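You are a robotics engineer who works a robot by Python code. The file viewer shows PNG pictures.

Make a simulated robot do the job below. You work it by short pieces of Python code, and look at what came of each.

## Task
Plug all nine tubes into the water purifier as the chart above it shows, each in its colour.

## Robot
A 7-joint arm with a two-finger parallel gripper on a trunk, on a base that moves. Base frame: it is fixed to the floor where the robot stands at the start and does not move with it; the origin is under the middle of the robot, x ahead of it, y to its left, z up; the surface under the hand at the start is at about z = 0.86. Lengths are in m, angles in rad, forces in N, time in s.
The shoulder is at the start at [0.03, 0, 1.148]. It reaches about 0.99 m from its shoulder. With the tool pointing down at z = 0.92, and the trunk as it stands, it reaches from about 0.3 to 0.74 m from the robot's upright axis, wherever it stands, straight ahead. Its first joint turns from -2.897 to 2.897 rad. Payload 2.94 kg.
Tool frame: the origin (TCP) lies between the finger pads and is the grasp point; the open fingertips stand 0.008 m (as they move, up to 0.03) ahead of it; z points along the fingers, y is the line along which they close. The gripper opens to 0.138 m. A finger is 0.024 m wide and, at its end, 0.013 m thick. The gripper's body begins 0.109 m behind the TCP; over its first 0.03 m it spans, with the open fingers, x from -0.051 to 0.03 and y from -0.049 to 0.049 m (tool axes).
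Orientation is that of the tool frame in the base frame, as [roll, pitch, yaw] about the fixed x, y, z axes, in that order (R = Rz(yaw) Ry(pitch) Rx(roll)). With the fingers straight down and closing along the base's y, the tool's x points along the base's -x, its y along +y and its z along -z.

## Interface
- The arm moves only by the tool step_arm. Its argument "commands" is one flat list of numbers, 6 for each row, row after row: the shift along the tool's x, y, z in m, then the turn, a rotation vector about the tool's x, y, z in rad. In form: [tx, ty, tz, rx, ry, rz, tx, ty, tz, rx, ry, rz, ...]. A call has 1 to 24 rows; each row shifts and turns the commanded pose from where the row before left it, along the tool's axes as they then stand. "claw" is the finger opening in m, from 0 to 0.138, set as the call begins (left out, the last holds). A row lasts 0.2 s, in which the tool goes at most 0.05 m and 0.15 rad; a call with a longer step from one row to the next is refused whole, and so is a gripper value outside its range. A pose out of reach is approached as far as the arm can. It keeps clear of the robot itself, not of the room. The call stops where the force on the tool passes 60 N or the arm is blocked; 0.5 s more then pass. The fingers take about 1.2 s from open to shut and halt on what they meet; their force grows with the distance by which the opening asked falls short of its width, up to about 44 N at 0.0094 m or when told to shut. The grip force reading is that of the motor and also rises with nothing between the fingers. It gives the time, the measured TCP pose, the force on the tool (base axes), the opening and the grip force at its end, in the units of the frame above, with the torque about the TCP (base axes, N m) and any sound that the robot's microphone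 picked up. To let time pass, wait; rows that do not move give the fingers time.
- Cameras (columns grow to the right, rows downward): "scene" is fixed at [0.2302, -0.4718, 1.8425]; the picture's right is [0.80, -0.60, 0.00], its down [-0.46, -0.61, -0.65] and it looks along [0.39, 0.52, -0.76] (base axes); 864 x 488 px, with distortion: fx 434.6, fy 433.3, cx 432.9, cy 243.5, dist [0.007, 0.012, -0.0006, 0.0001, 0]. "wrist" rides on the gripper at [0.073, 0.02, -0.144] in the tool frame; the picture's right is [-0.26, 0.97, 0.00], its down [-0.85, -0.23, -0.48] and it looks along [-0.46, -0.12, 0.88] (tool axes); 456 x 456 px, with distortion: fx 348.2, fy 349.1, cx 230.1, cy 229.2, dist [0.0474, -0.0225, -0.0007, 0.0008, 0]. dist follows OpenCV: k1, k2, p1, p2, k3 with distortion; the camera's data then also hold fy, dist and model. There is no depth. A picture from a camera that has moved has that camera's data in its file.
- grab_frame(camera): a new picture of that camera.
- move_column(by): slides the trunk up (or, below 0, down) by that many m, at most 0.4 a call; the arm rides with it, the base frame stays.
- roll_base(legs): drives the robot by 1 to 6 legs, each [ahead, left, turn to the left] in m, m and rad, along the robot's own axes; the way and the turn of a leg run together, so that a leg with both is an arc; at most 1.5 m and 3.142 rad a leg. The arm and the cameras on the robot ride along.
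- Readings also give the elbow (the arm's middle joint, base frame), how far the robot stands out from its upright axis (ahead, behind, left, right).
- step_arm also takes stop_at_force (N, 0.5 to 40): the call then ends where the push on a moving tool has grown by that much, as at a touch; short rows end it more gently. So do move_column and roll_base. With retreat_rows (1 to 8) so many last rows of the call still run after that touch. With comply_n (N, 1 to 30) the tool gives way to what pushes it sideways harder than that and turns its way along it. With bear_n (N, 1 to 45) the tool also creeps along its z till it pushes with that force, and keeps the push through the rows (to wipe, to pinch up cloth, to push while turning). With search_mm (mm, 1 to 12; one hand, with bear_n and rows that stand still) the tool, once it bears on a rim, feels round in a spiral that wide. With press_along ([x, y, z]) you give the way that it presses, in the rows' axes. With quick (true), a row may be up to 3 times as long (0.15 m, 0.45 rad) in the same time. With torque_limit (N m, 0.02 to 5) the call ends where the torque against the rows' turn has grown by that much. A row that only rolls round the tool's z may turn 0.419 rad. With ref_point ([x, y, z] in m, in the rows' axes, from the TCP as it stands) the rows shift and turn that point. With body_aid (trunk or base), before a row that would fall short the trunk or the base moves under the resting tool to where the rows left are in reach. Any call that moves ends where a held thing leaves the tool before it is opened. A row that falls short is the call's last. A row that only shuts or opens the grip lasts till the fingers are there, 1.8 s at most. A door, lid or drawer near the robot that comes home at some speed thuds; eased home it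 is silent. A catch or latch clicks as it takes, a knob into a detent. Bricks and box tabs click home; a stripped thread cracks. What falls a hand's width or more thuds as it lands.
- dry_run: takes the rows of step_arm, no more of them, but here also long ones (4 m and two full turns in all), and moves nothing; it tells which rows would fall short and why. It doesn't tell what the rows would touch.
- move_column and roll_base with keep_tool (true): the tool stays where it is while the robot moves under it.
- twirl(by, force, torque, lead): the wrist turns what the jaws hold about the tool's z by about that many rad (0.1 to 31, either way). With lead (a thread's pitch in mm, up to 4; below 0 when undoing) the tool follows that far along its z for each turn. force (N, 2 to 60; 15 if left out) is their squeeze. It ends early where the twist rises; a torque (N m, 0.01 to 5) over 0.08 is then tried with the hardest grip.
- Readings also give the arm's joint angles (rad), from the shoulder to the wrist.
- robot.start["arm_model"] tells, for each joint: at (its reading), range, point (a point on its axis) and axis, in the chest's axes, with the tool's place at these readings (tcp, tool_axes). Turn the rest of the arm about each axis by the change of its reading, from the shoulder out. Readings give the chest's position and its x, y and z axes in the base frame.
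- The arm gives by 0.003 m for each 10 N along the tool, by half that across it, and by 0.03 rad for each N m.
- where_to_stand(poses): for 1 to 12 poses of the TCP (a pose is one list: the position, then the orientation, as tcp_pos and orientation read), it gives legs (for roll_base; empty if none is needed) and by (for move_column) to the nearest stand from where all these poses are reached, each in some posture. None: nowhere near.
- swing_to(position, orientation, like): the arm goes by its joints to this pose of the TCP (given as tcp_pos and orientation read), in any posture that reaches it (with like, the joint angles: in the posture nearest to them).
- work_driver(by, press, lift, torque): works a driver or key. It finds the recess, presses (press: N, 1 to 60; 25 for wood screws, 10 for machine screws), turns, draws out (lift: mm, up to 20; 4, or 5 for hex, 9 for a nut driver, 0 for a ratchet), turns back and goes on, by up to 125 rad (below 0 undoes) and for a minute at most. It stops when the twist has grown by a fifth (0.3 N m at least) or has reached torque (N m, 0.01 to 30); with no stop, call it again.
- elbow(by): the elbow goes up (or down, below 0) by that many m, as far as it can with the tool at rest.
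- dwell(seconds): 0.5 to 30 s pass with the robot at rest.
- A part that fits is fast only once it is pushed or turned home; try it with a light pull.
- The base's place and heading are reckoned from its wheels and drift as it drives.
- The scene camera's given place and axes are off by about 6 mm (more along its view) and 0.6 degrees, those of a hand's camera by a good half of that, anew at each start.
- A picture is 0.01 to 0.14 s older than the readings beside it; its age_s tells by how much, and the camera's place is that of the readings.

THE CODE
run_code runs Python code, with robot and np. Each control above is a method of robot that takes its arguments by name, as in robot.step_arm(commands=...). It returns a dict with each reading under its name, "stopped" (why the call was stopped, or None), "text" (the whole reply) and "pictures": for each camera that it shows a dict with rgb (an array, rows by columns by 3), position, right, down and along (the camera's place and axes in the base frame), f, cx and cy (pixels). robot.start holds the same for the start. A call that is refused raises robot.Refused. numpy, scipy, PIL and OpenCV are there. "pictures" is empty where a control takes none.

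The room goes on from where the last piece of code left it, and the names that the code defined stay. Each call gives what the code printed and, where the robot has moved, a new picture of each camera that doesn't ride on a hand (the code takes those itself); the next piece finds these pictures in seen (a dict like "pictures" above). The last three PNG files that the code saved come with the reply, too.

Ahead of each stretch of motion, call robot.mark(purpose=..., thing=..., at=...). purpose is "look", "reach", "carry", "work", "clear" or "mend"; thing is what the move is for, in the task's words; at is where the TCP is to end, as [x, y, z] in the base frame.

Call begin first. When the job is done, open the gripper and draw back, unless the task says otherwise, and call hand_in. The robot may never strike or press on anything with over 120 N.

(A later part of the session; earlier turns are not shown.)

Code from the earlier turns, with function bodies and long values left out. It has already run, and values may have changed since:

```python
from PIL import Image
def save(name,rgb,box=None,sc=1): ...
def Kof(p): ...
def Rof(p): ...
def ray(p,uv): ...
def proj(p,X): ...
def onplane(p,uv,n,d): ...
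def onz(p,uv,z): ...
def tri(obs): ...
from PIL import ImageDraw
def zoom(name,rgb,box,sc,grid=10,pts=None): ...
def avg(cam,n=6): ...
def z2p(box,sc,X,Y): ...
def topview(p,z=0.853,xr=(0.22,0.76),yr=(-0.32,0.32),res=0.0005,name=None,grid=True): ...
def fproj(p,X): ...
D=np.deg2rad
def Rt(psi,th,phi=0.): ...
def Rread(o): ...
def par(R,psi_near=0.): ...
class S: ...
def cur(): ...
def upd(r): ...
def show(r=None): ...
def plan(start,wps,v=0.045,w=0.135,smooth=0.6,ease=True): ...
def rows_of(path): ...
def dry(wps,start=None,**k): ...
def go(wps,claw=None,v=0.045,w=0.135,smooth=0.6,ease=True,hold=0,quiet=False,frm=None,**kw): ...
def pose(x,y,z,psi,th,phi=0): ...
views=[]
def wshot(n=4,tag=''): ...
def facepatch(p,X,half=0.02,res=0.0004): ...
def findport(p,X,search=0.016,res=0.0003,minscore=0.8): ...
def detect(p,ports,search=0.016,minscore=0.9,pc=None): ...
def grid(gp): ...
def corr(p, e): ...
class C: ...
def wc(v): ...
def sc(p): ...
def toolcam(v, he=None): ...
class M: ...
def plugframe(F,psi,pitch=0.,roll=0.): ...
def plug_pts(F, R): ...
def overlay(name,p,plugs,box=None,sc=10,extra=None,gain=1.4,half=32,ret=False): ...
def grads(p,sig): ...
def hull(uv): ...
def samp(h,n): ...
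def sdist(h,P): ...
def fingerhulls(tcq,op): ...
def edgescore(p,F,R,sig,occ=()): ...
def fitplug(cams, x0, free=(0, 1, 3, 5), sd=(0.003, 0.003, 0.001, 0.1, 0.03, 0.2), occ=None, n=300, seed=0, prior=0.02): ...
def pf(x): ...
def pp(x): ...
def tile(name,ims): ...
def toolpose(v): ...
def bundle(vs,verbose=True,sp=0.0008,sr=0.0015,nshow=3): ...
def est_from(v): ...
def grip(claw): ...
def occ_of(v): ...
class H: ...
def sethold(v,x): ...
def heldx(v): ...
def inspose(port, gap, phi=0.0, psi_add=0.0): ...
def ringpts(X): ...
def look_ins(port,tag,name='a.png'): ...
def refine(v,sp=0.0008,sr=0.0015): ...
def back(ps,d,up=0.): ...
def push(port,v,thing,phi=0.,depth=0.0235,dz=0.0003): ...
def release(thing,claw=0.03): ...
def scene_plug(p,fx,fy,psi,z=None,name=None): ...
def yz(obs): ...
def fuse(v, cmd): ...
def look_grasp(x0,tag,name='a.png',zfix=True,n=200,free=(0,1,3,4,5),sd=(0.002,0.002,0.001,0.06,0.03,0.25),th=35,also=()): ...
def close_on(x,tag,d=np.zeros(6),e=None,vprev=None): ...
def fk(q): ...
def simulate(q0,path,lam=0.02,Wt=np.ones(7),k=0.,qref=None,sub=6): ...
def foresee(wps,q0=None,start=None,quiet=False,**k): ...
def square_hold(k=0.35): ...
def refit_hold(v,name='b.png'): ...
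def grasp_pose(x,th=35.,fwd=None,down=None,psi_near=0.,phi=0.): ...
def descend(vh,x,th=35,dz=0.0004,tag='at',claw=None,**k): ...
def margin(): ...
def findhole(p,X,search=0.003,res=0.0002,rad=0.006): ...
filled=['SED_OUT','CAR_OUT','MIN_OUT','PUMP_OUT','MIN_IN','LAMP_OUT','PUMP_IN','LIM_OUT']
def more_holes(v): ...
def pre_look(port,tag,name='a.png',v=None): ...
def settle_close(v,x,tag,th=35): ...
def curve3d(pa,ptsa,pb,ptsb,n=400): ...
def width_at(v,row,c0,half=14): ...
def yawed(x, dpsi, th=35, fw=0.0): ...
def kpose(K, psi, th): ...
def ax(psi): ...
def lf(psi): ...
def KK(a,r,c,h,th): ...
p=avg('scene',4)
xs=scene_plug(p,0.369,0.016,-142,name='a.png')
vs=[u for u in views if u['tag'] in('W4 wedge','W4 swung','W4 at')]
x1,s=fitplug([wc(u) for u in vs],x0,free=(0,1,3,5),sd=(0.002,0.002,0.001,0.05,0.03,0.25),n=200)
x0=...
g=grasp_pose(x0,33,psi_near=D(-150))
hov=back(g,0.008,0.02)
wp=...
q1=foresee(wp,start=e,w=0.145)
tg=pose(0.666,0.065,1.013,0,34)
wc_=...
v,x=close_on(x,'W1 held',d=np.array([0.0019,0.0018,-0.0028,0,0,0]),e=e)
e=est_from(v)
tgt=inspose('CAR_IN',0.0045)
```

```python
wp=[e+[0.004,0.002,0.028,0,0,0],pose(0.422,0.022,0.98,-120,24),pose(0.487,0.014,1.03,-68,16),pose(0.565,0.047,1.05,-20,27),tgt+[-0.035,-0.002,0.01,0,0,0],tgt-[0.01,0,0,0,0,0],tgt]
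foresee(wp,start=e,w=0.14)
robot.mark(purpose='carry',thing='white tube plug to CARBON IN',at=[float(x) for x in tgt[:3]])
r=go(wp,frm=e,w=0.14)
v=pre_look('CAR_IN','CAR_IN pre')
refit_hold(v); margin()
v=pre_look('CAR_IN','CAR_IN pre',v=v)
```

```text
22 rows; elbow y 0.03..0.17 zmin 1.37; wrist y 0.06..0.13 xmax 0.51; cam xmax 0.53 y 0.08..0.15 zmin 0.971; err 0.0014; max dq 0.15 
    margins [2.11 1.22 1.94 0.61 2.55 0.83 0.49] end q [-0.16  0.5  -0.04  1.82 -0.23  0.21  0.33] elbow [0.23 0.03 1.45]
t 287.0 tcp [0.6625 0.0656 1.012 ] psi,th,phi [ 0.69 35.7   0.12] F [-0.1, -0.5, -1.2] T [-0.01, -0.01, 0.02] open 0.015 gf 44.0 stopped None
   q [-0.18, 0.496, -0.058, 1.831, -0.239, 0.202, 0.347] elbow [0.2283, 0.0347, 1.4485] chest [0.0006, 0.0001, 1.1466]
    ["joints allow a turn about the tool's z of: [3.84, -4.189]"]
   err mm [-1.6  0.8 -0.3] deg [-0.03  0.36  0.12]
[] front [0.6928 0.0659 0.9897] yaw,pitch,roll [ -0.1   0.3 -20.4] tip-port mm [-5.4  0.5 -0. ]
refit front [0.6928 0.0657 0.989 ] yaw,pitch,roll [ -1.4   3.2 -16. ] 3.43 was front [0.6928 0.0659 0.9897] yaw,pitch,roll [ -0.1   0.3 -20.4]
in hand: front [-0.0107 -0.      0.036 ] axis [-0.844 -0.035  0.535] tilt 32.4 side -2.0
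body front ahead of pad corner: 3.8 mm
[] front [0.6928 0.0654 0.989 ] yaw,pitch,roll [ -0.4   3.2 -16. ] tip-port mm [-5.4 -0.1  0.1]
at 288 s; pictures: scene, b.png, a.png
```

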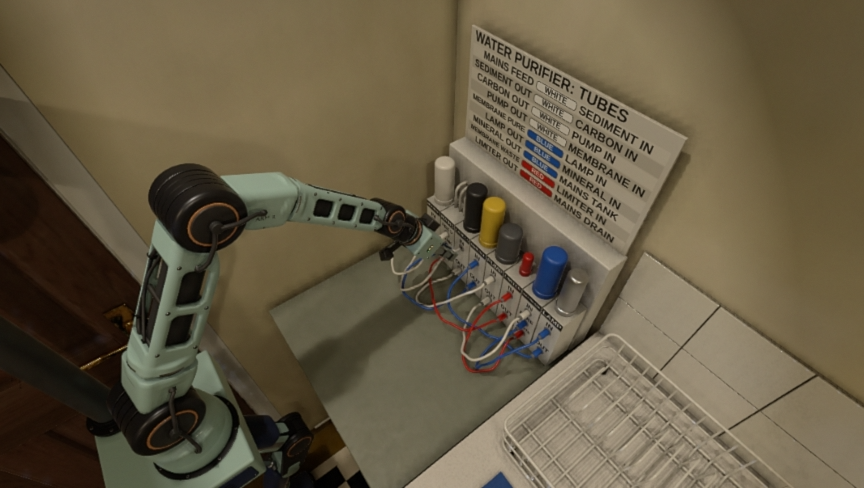

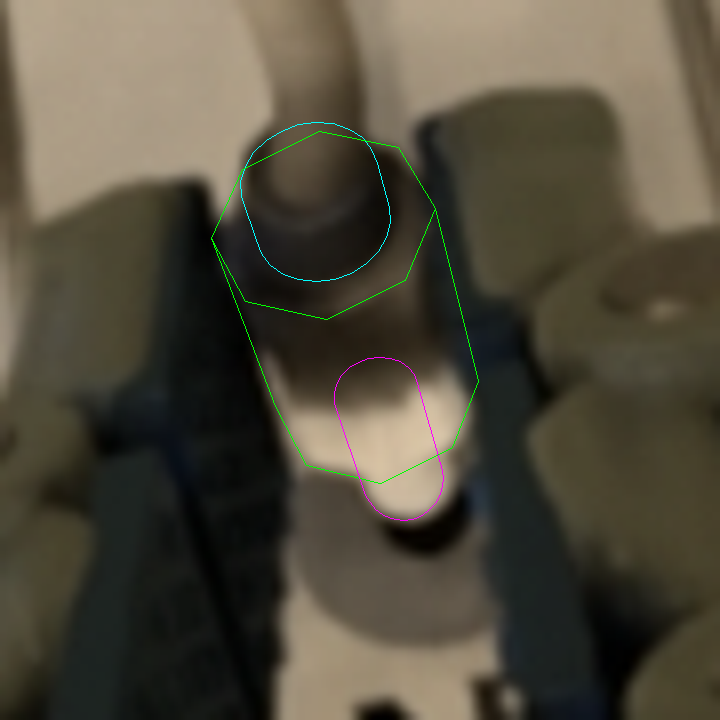

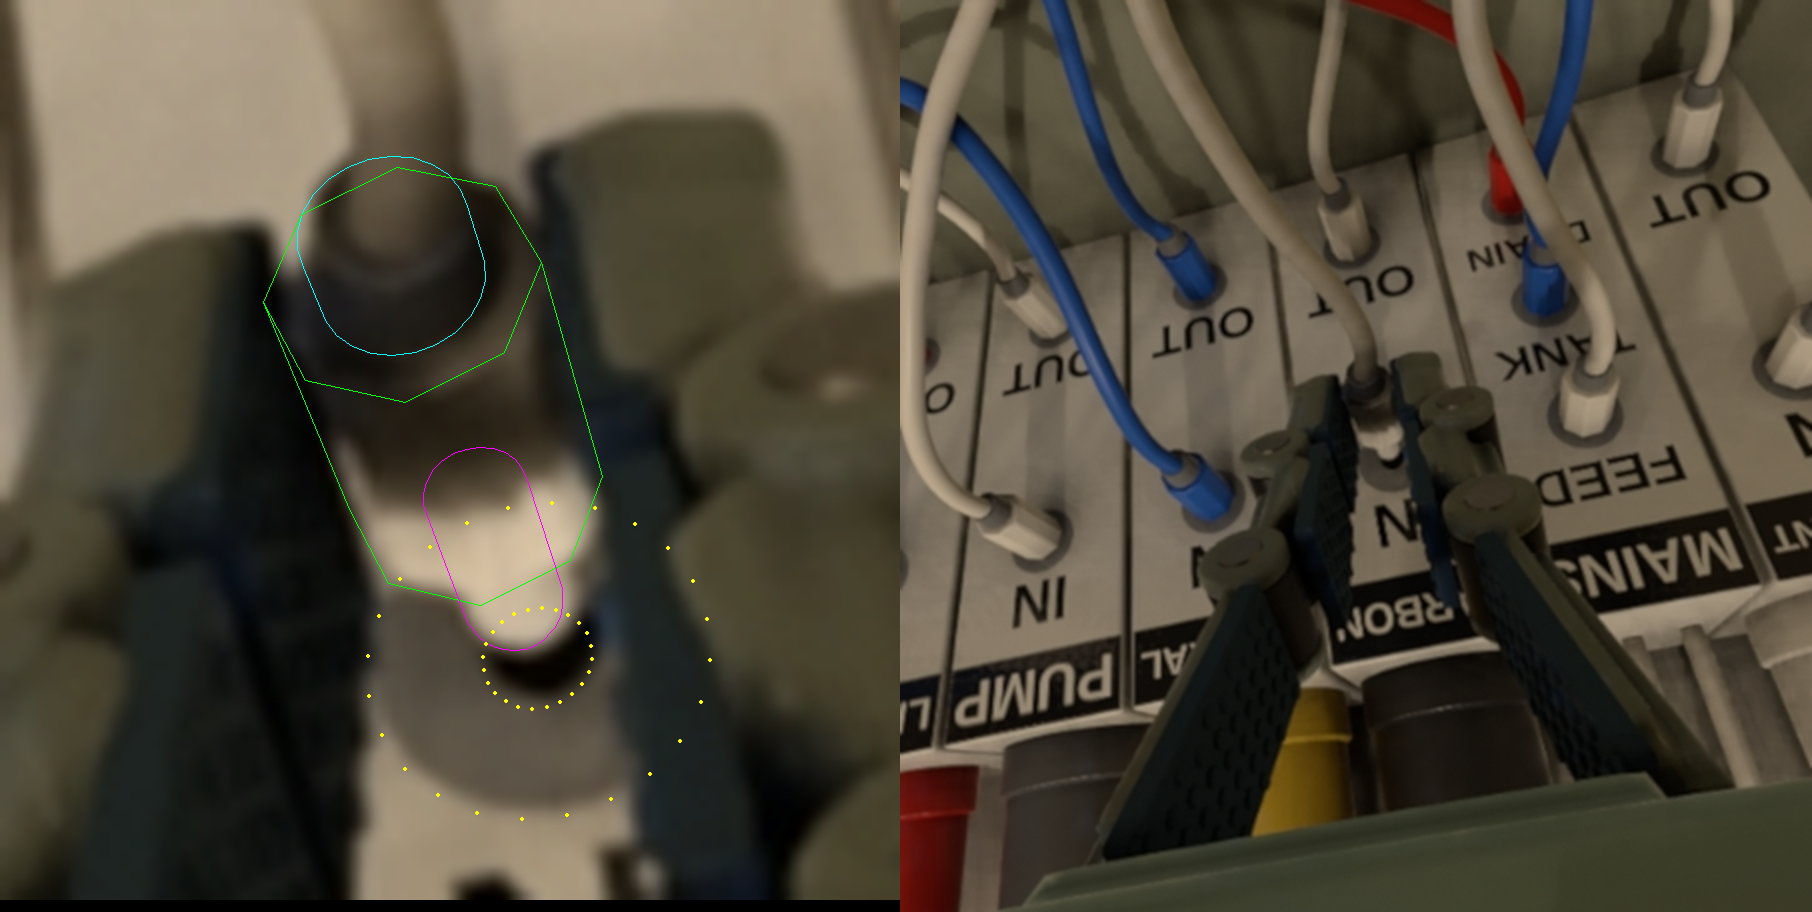

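```python
H.tip=H.tip-[0,0.0003,0]; H.F=H.F-[0,0.0003,0]
ok=push('CAR_IN',v,'white tube plug into CARBON IN',dz=-0.0009)
if ok:
    release('white tube plug'); filled.append('CAR_IN')
vv=wshot(tag='CAR_IN done'); save('b.png',vv['rgb'],sc=2)
print(len(filled),sorted(set(C.ports)-set(filled)))
e=S.cmd.copy()
fin=[back(e,0.04,0.005),pose(0.55,0.04,1.09,0,38),pose(0.45,0.02,1.10,0,42)]
foresee(fin,start=e)
```

```text
t 290.4 tcp [0.6854 0.0649 1.0145] psi,th,phi [ 1.   31.4   0.08] F [-15.3, -0.9, 2.3] T [-0.06, 0.23, 0.0] open 0.015 gf 43.3 stopped None
   q [-0.093, 0.567, 0.038, 1.662, -0.199, 0.375, 0.267] elbow [0.2517, 0.0228, 1.4312] chest [-0.0022, -0.0003, 1.1462]
    ["joints allow a turn about the tool's z of: [3.665, -4.014]", 'heard: snap']
   err mm [-7.9 -0.6  1. ] deg [-0.   -0.99  0.08]
snap True tip-port mm [15.1 -0.6 -0.7]
t 291.1 tcp [0.6849 0.0645 1.015 ] psi,th,phi [ 1.06 32.43  0.17] F [2.9, -0.6, -0.8] T [-0.09, 0.03, -0.01] open 0.015 gf 43.5 stopped None
   q [-0.099, 0.553, 0.028, 1.691, -0.204, 0.339, 0.276] elbow [0.2469, 0.0226, 1.4371] chest [0.0006, 0.0005, 1.1469]
    ["joints allow a turn about the tool's z of: [3.665, -4.014]"]
   err mm [ 1.6 -1.   1.5] deg [0.06 0.05 0.17]
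after pull: tip-port mm [15.1 -0.9  0.6]
released 0.0297 [1.1, 0.3, -1.2]
18 []
7 rows; elbow y -0.01..0.02 zmin 1.44; wrist y 0.02..0.06 xmax 0.54; cam xmax 0.53 y 0.04..0.08 zmin 1.095; err 0.0010; max dq 0.16 
    margins [2.68 1.24 2.49 0.05 2.36 1.64 2.45] end q [-0.13 -0.23 -0.05  2.51 -0.5   0.14  0.56] elbow [-0.02 -0.01  1.51]
at 292 s; pictures: scene, b.png
```

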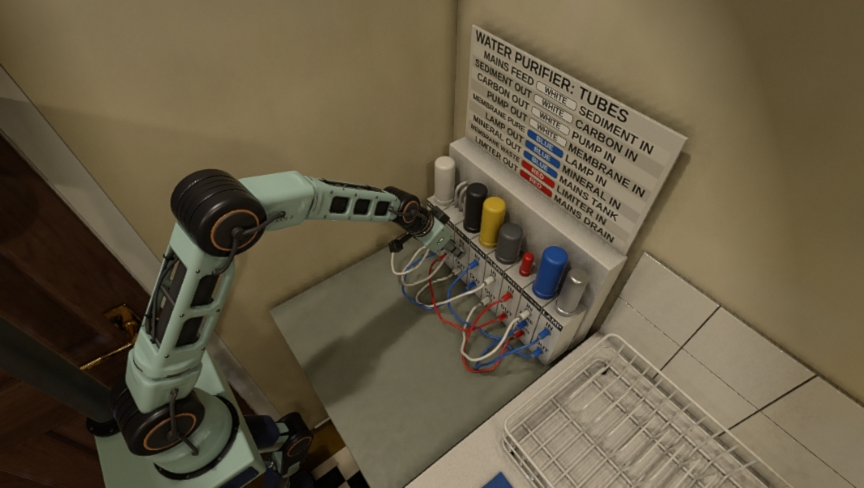

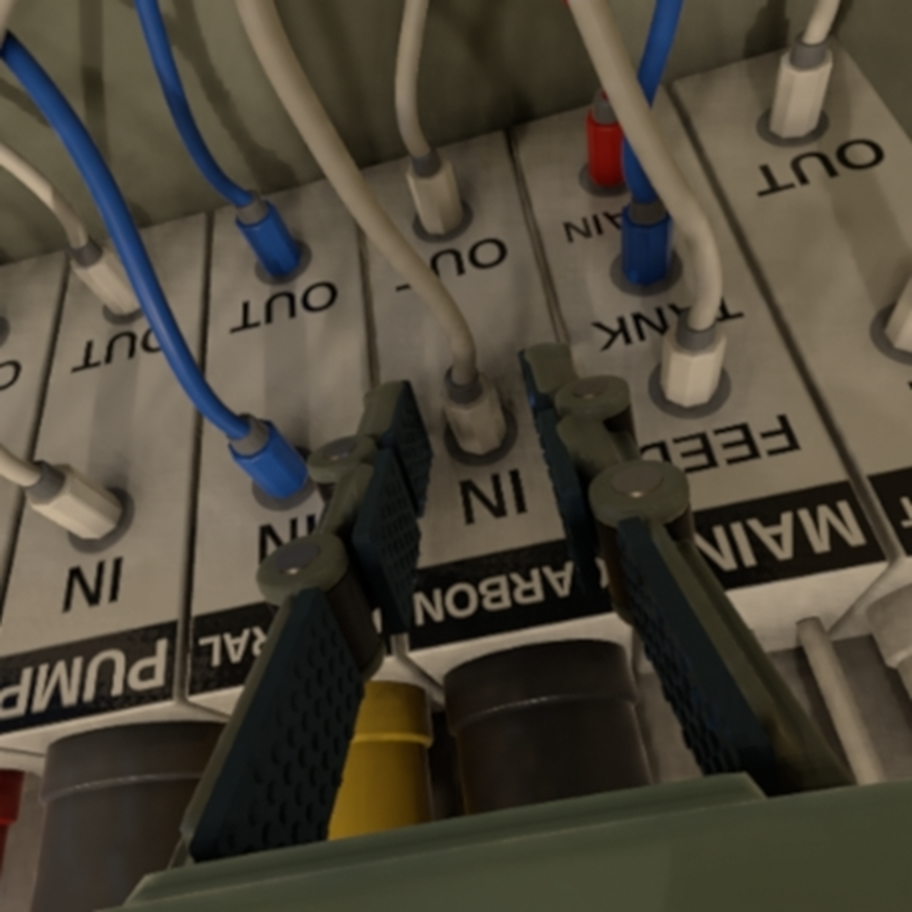

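```python
fin=[back(e,0.04,0.005),pose(0.57,0.04,1.09,0,31),pose(0.47,0.0,1.10,0,28)]
foresee(fin,start=e)
robot.mark(purpose='clear',thing='water purifier',at=[float(x) for x in fin[-1][:3]])
r=go(fin,frm=e,claw=0.05)
p=avg('scene',8); save('a.png',np.clip(p['rgb']*1.25,0,255).astype(np.uint8),box=(370,180,590,400),sc=6)
save('c.png',np.clip(p['rgb']*1.25,0,255).astype(np.uint8),box=(460,15,700,240),sc=5)
vv=wshot(n=8,tag='final'); save('b.png',np.clip(vv['rgb'][::-1,::-1]*1.25,0,255).astype(np.uint8),sc=3)
```

```text
7 rows; elbow y 0.00..0.02 zmin 1.44; wrist y -0.00..0.06 xmax 0.54; cam xmax 0.53 y 0.02..0.08 zmin 1.095; err 0.0010; max dq 0.11 
    margins [2.75 1.38 2.5  0.31 2.65 1.52 2.72] end q [ 0.04 -0.08  0.04  2.25  0.01  0.48 -0.01] elbow [0.03 0.   1.51]
t 293.7 tcp [0.4691 0.0006 1.1016] psi,th,phi [ 0.07 28.02  0.08] F [-0.5, -0.4, -0.4] T [0.05, 0.0, 0.0] open 0.0494 gf 0.3 stopped None
   q [0.035, -0.087, 0.033, 2.25, 0.009, 0.49, -0.009] elbow [0.0307, 0.002, 1.5085] chest [0.0006, -0.0006, 1.1467]
    ["joints allow a turn about the tool's z of: [1.222, -3.142]"]
   err mm [-0.9  0.6  1.6] deg [0.07 0.02 0.08]
at 294 s; pictures: scene, a.png, c.png, b.png
```

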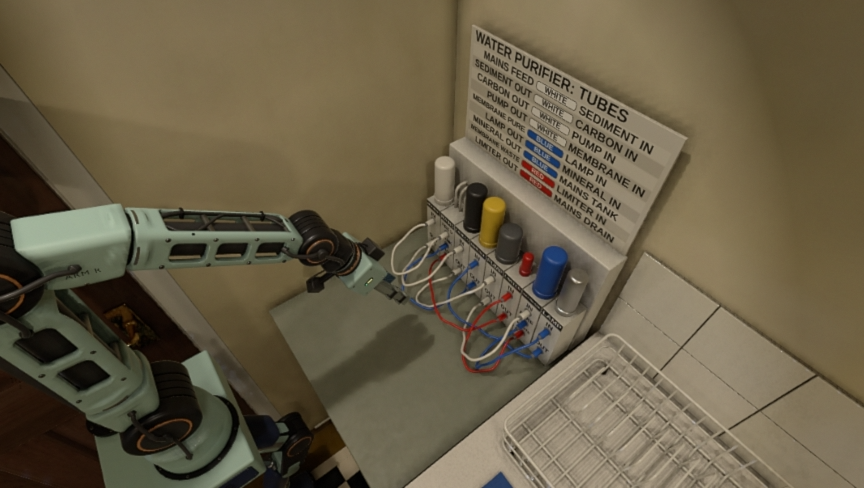

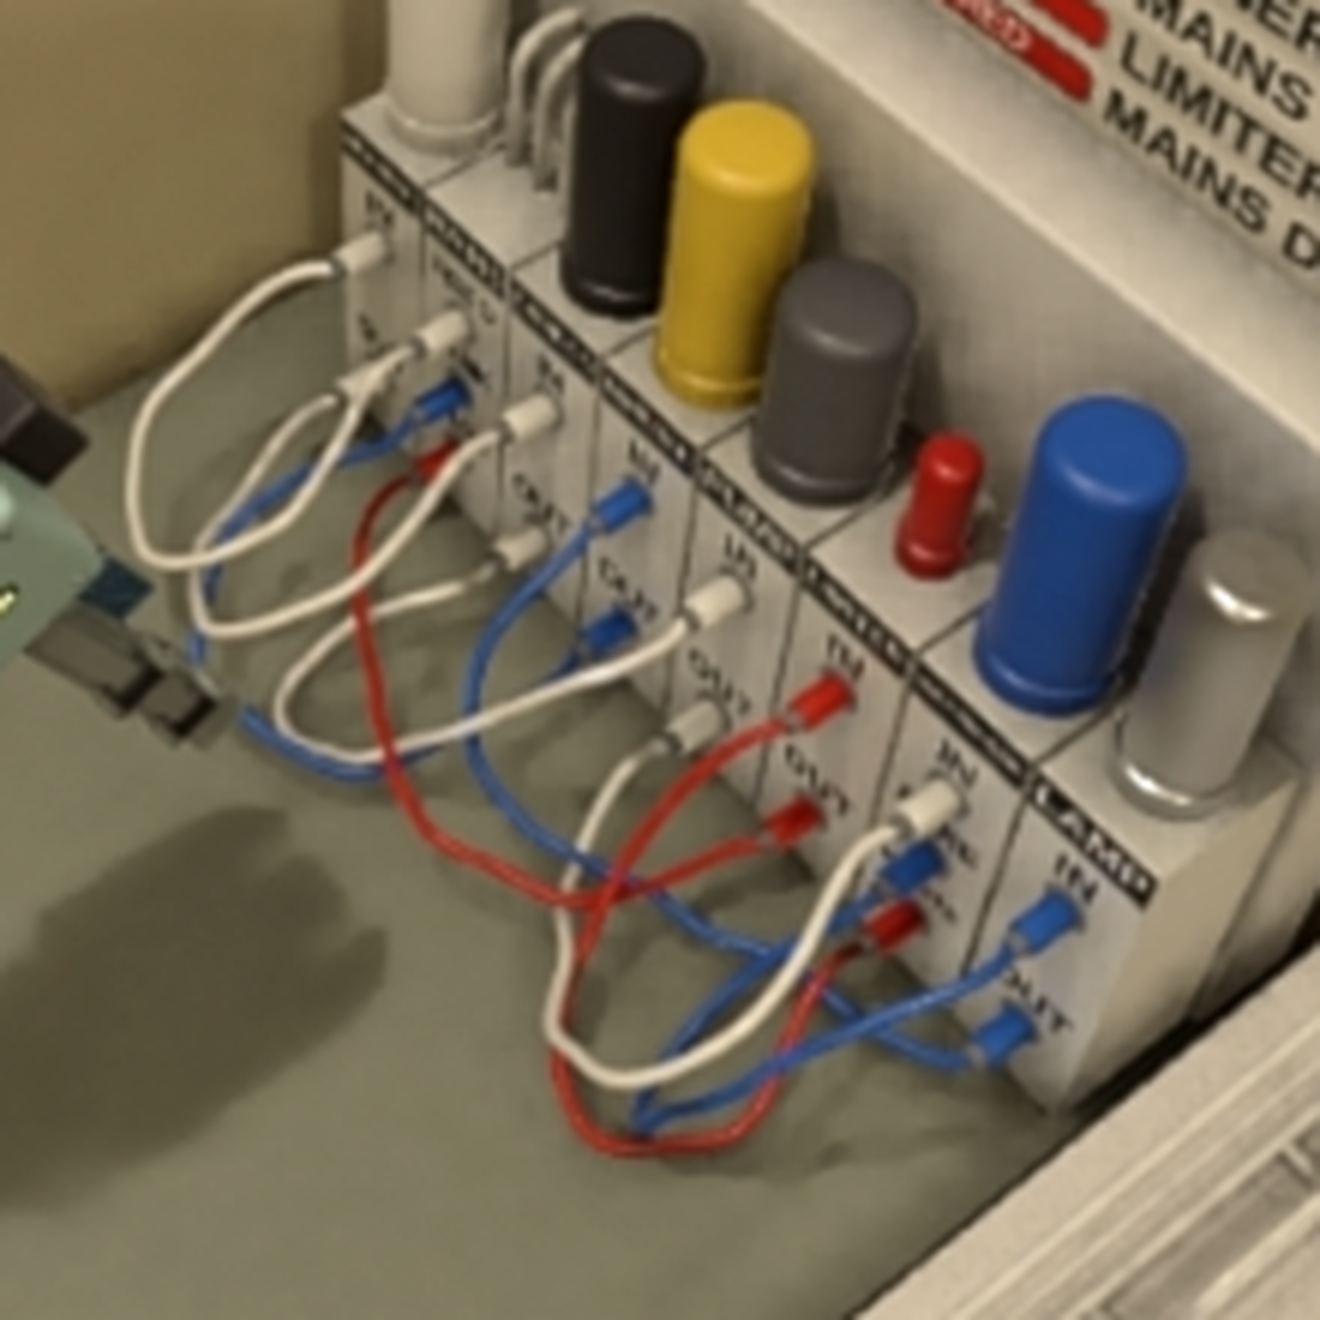

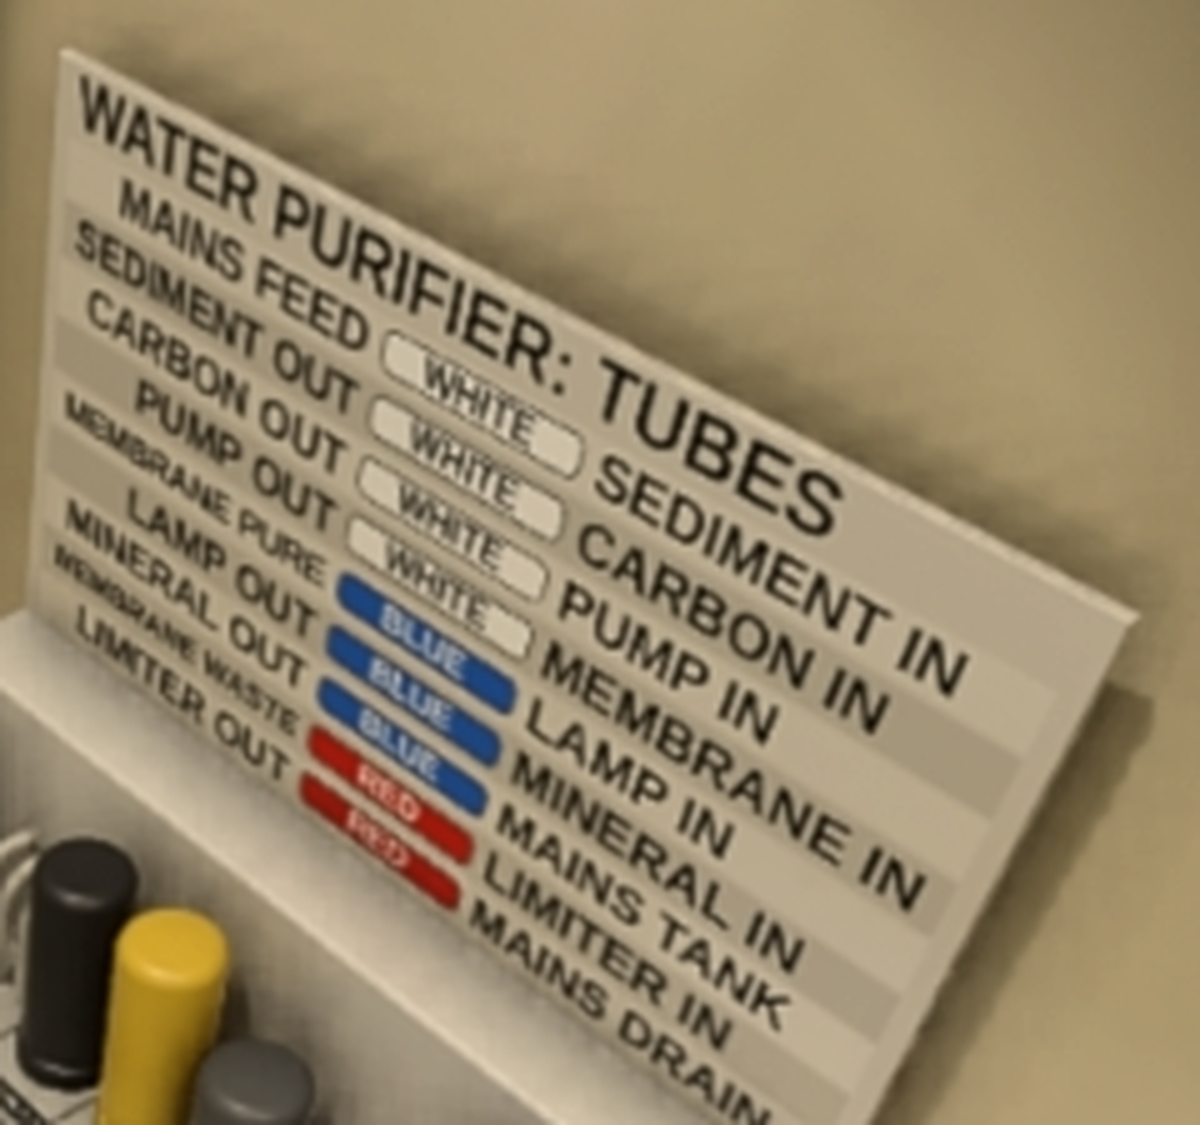

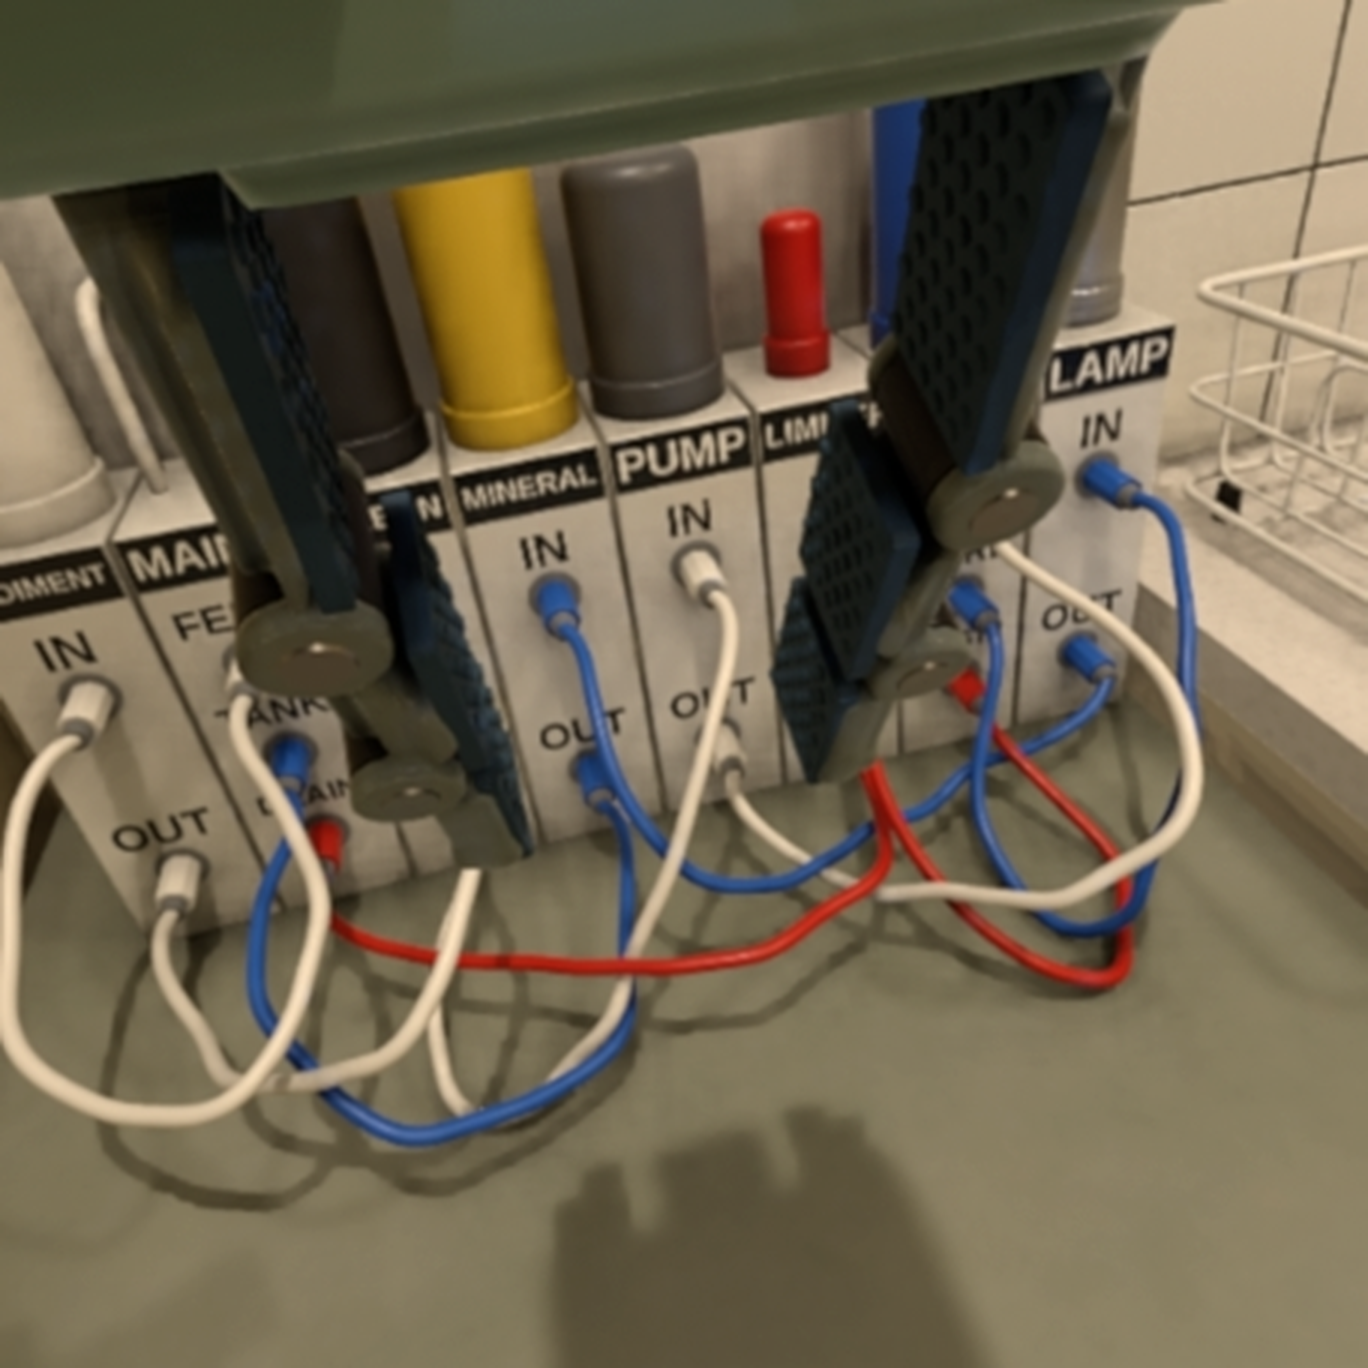

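```python
ims=[]
for k,X in C.ports.items():
    xh=np.r_[X,0,0,0]
    im=overlay('',sc(p),[pf(xh)],ret=True,sc=10,half=11,gain=1.2)
    ImageDraw.Draw(im).text((4,4),k,fill=(255,255,0)); ims.append(im)
W,Hh=ims[0].size; T=Image.new('RGB',(W*6,Hh*3))
for i,im in enumerate(ims): T.paste(im,((i%6)*W,(i//6)*Hh))
T.save('a.png')
```

```text
at 294 s; pictures: a.png
```

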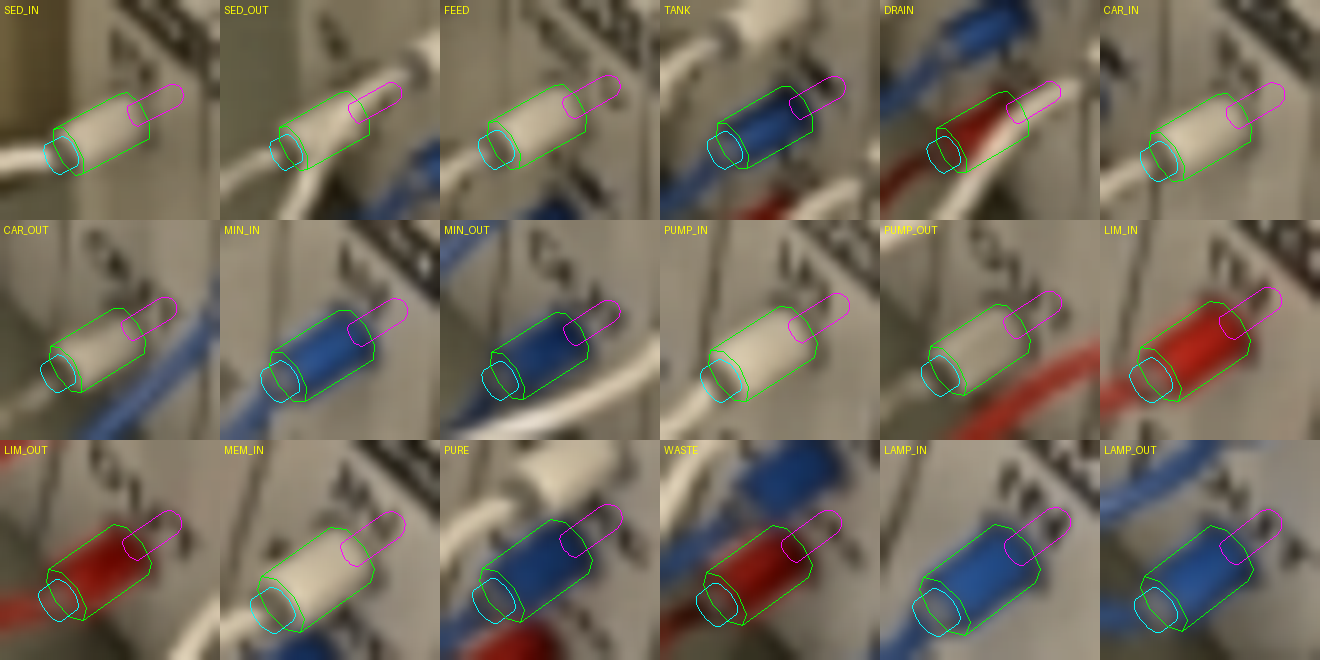

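Request:
hand_in()

```text
Handed in.
```

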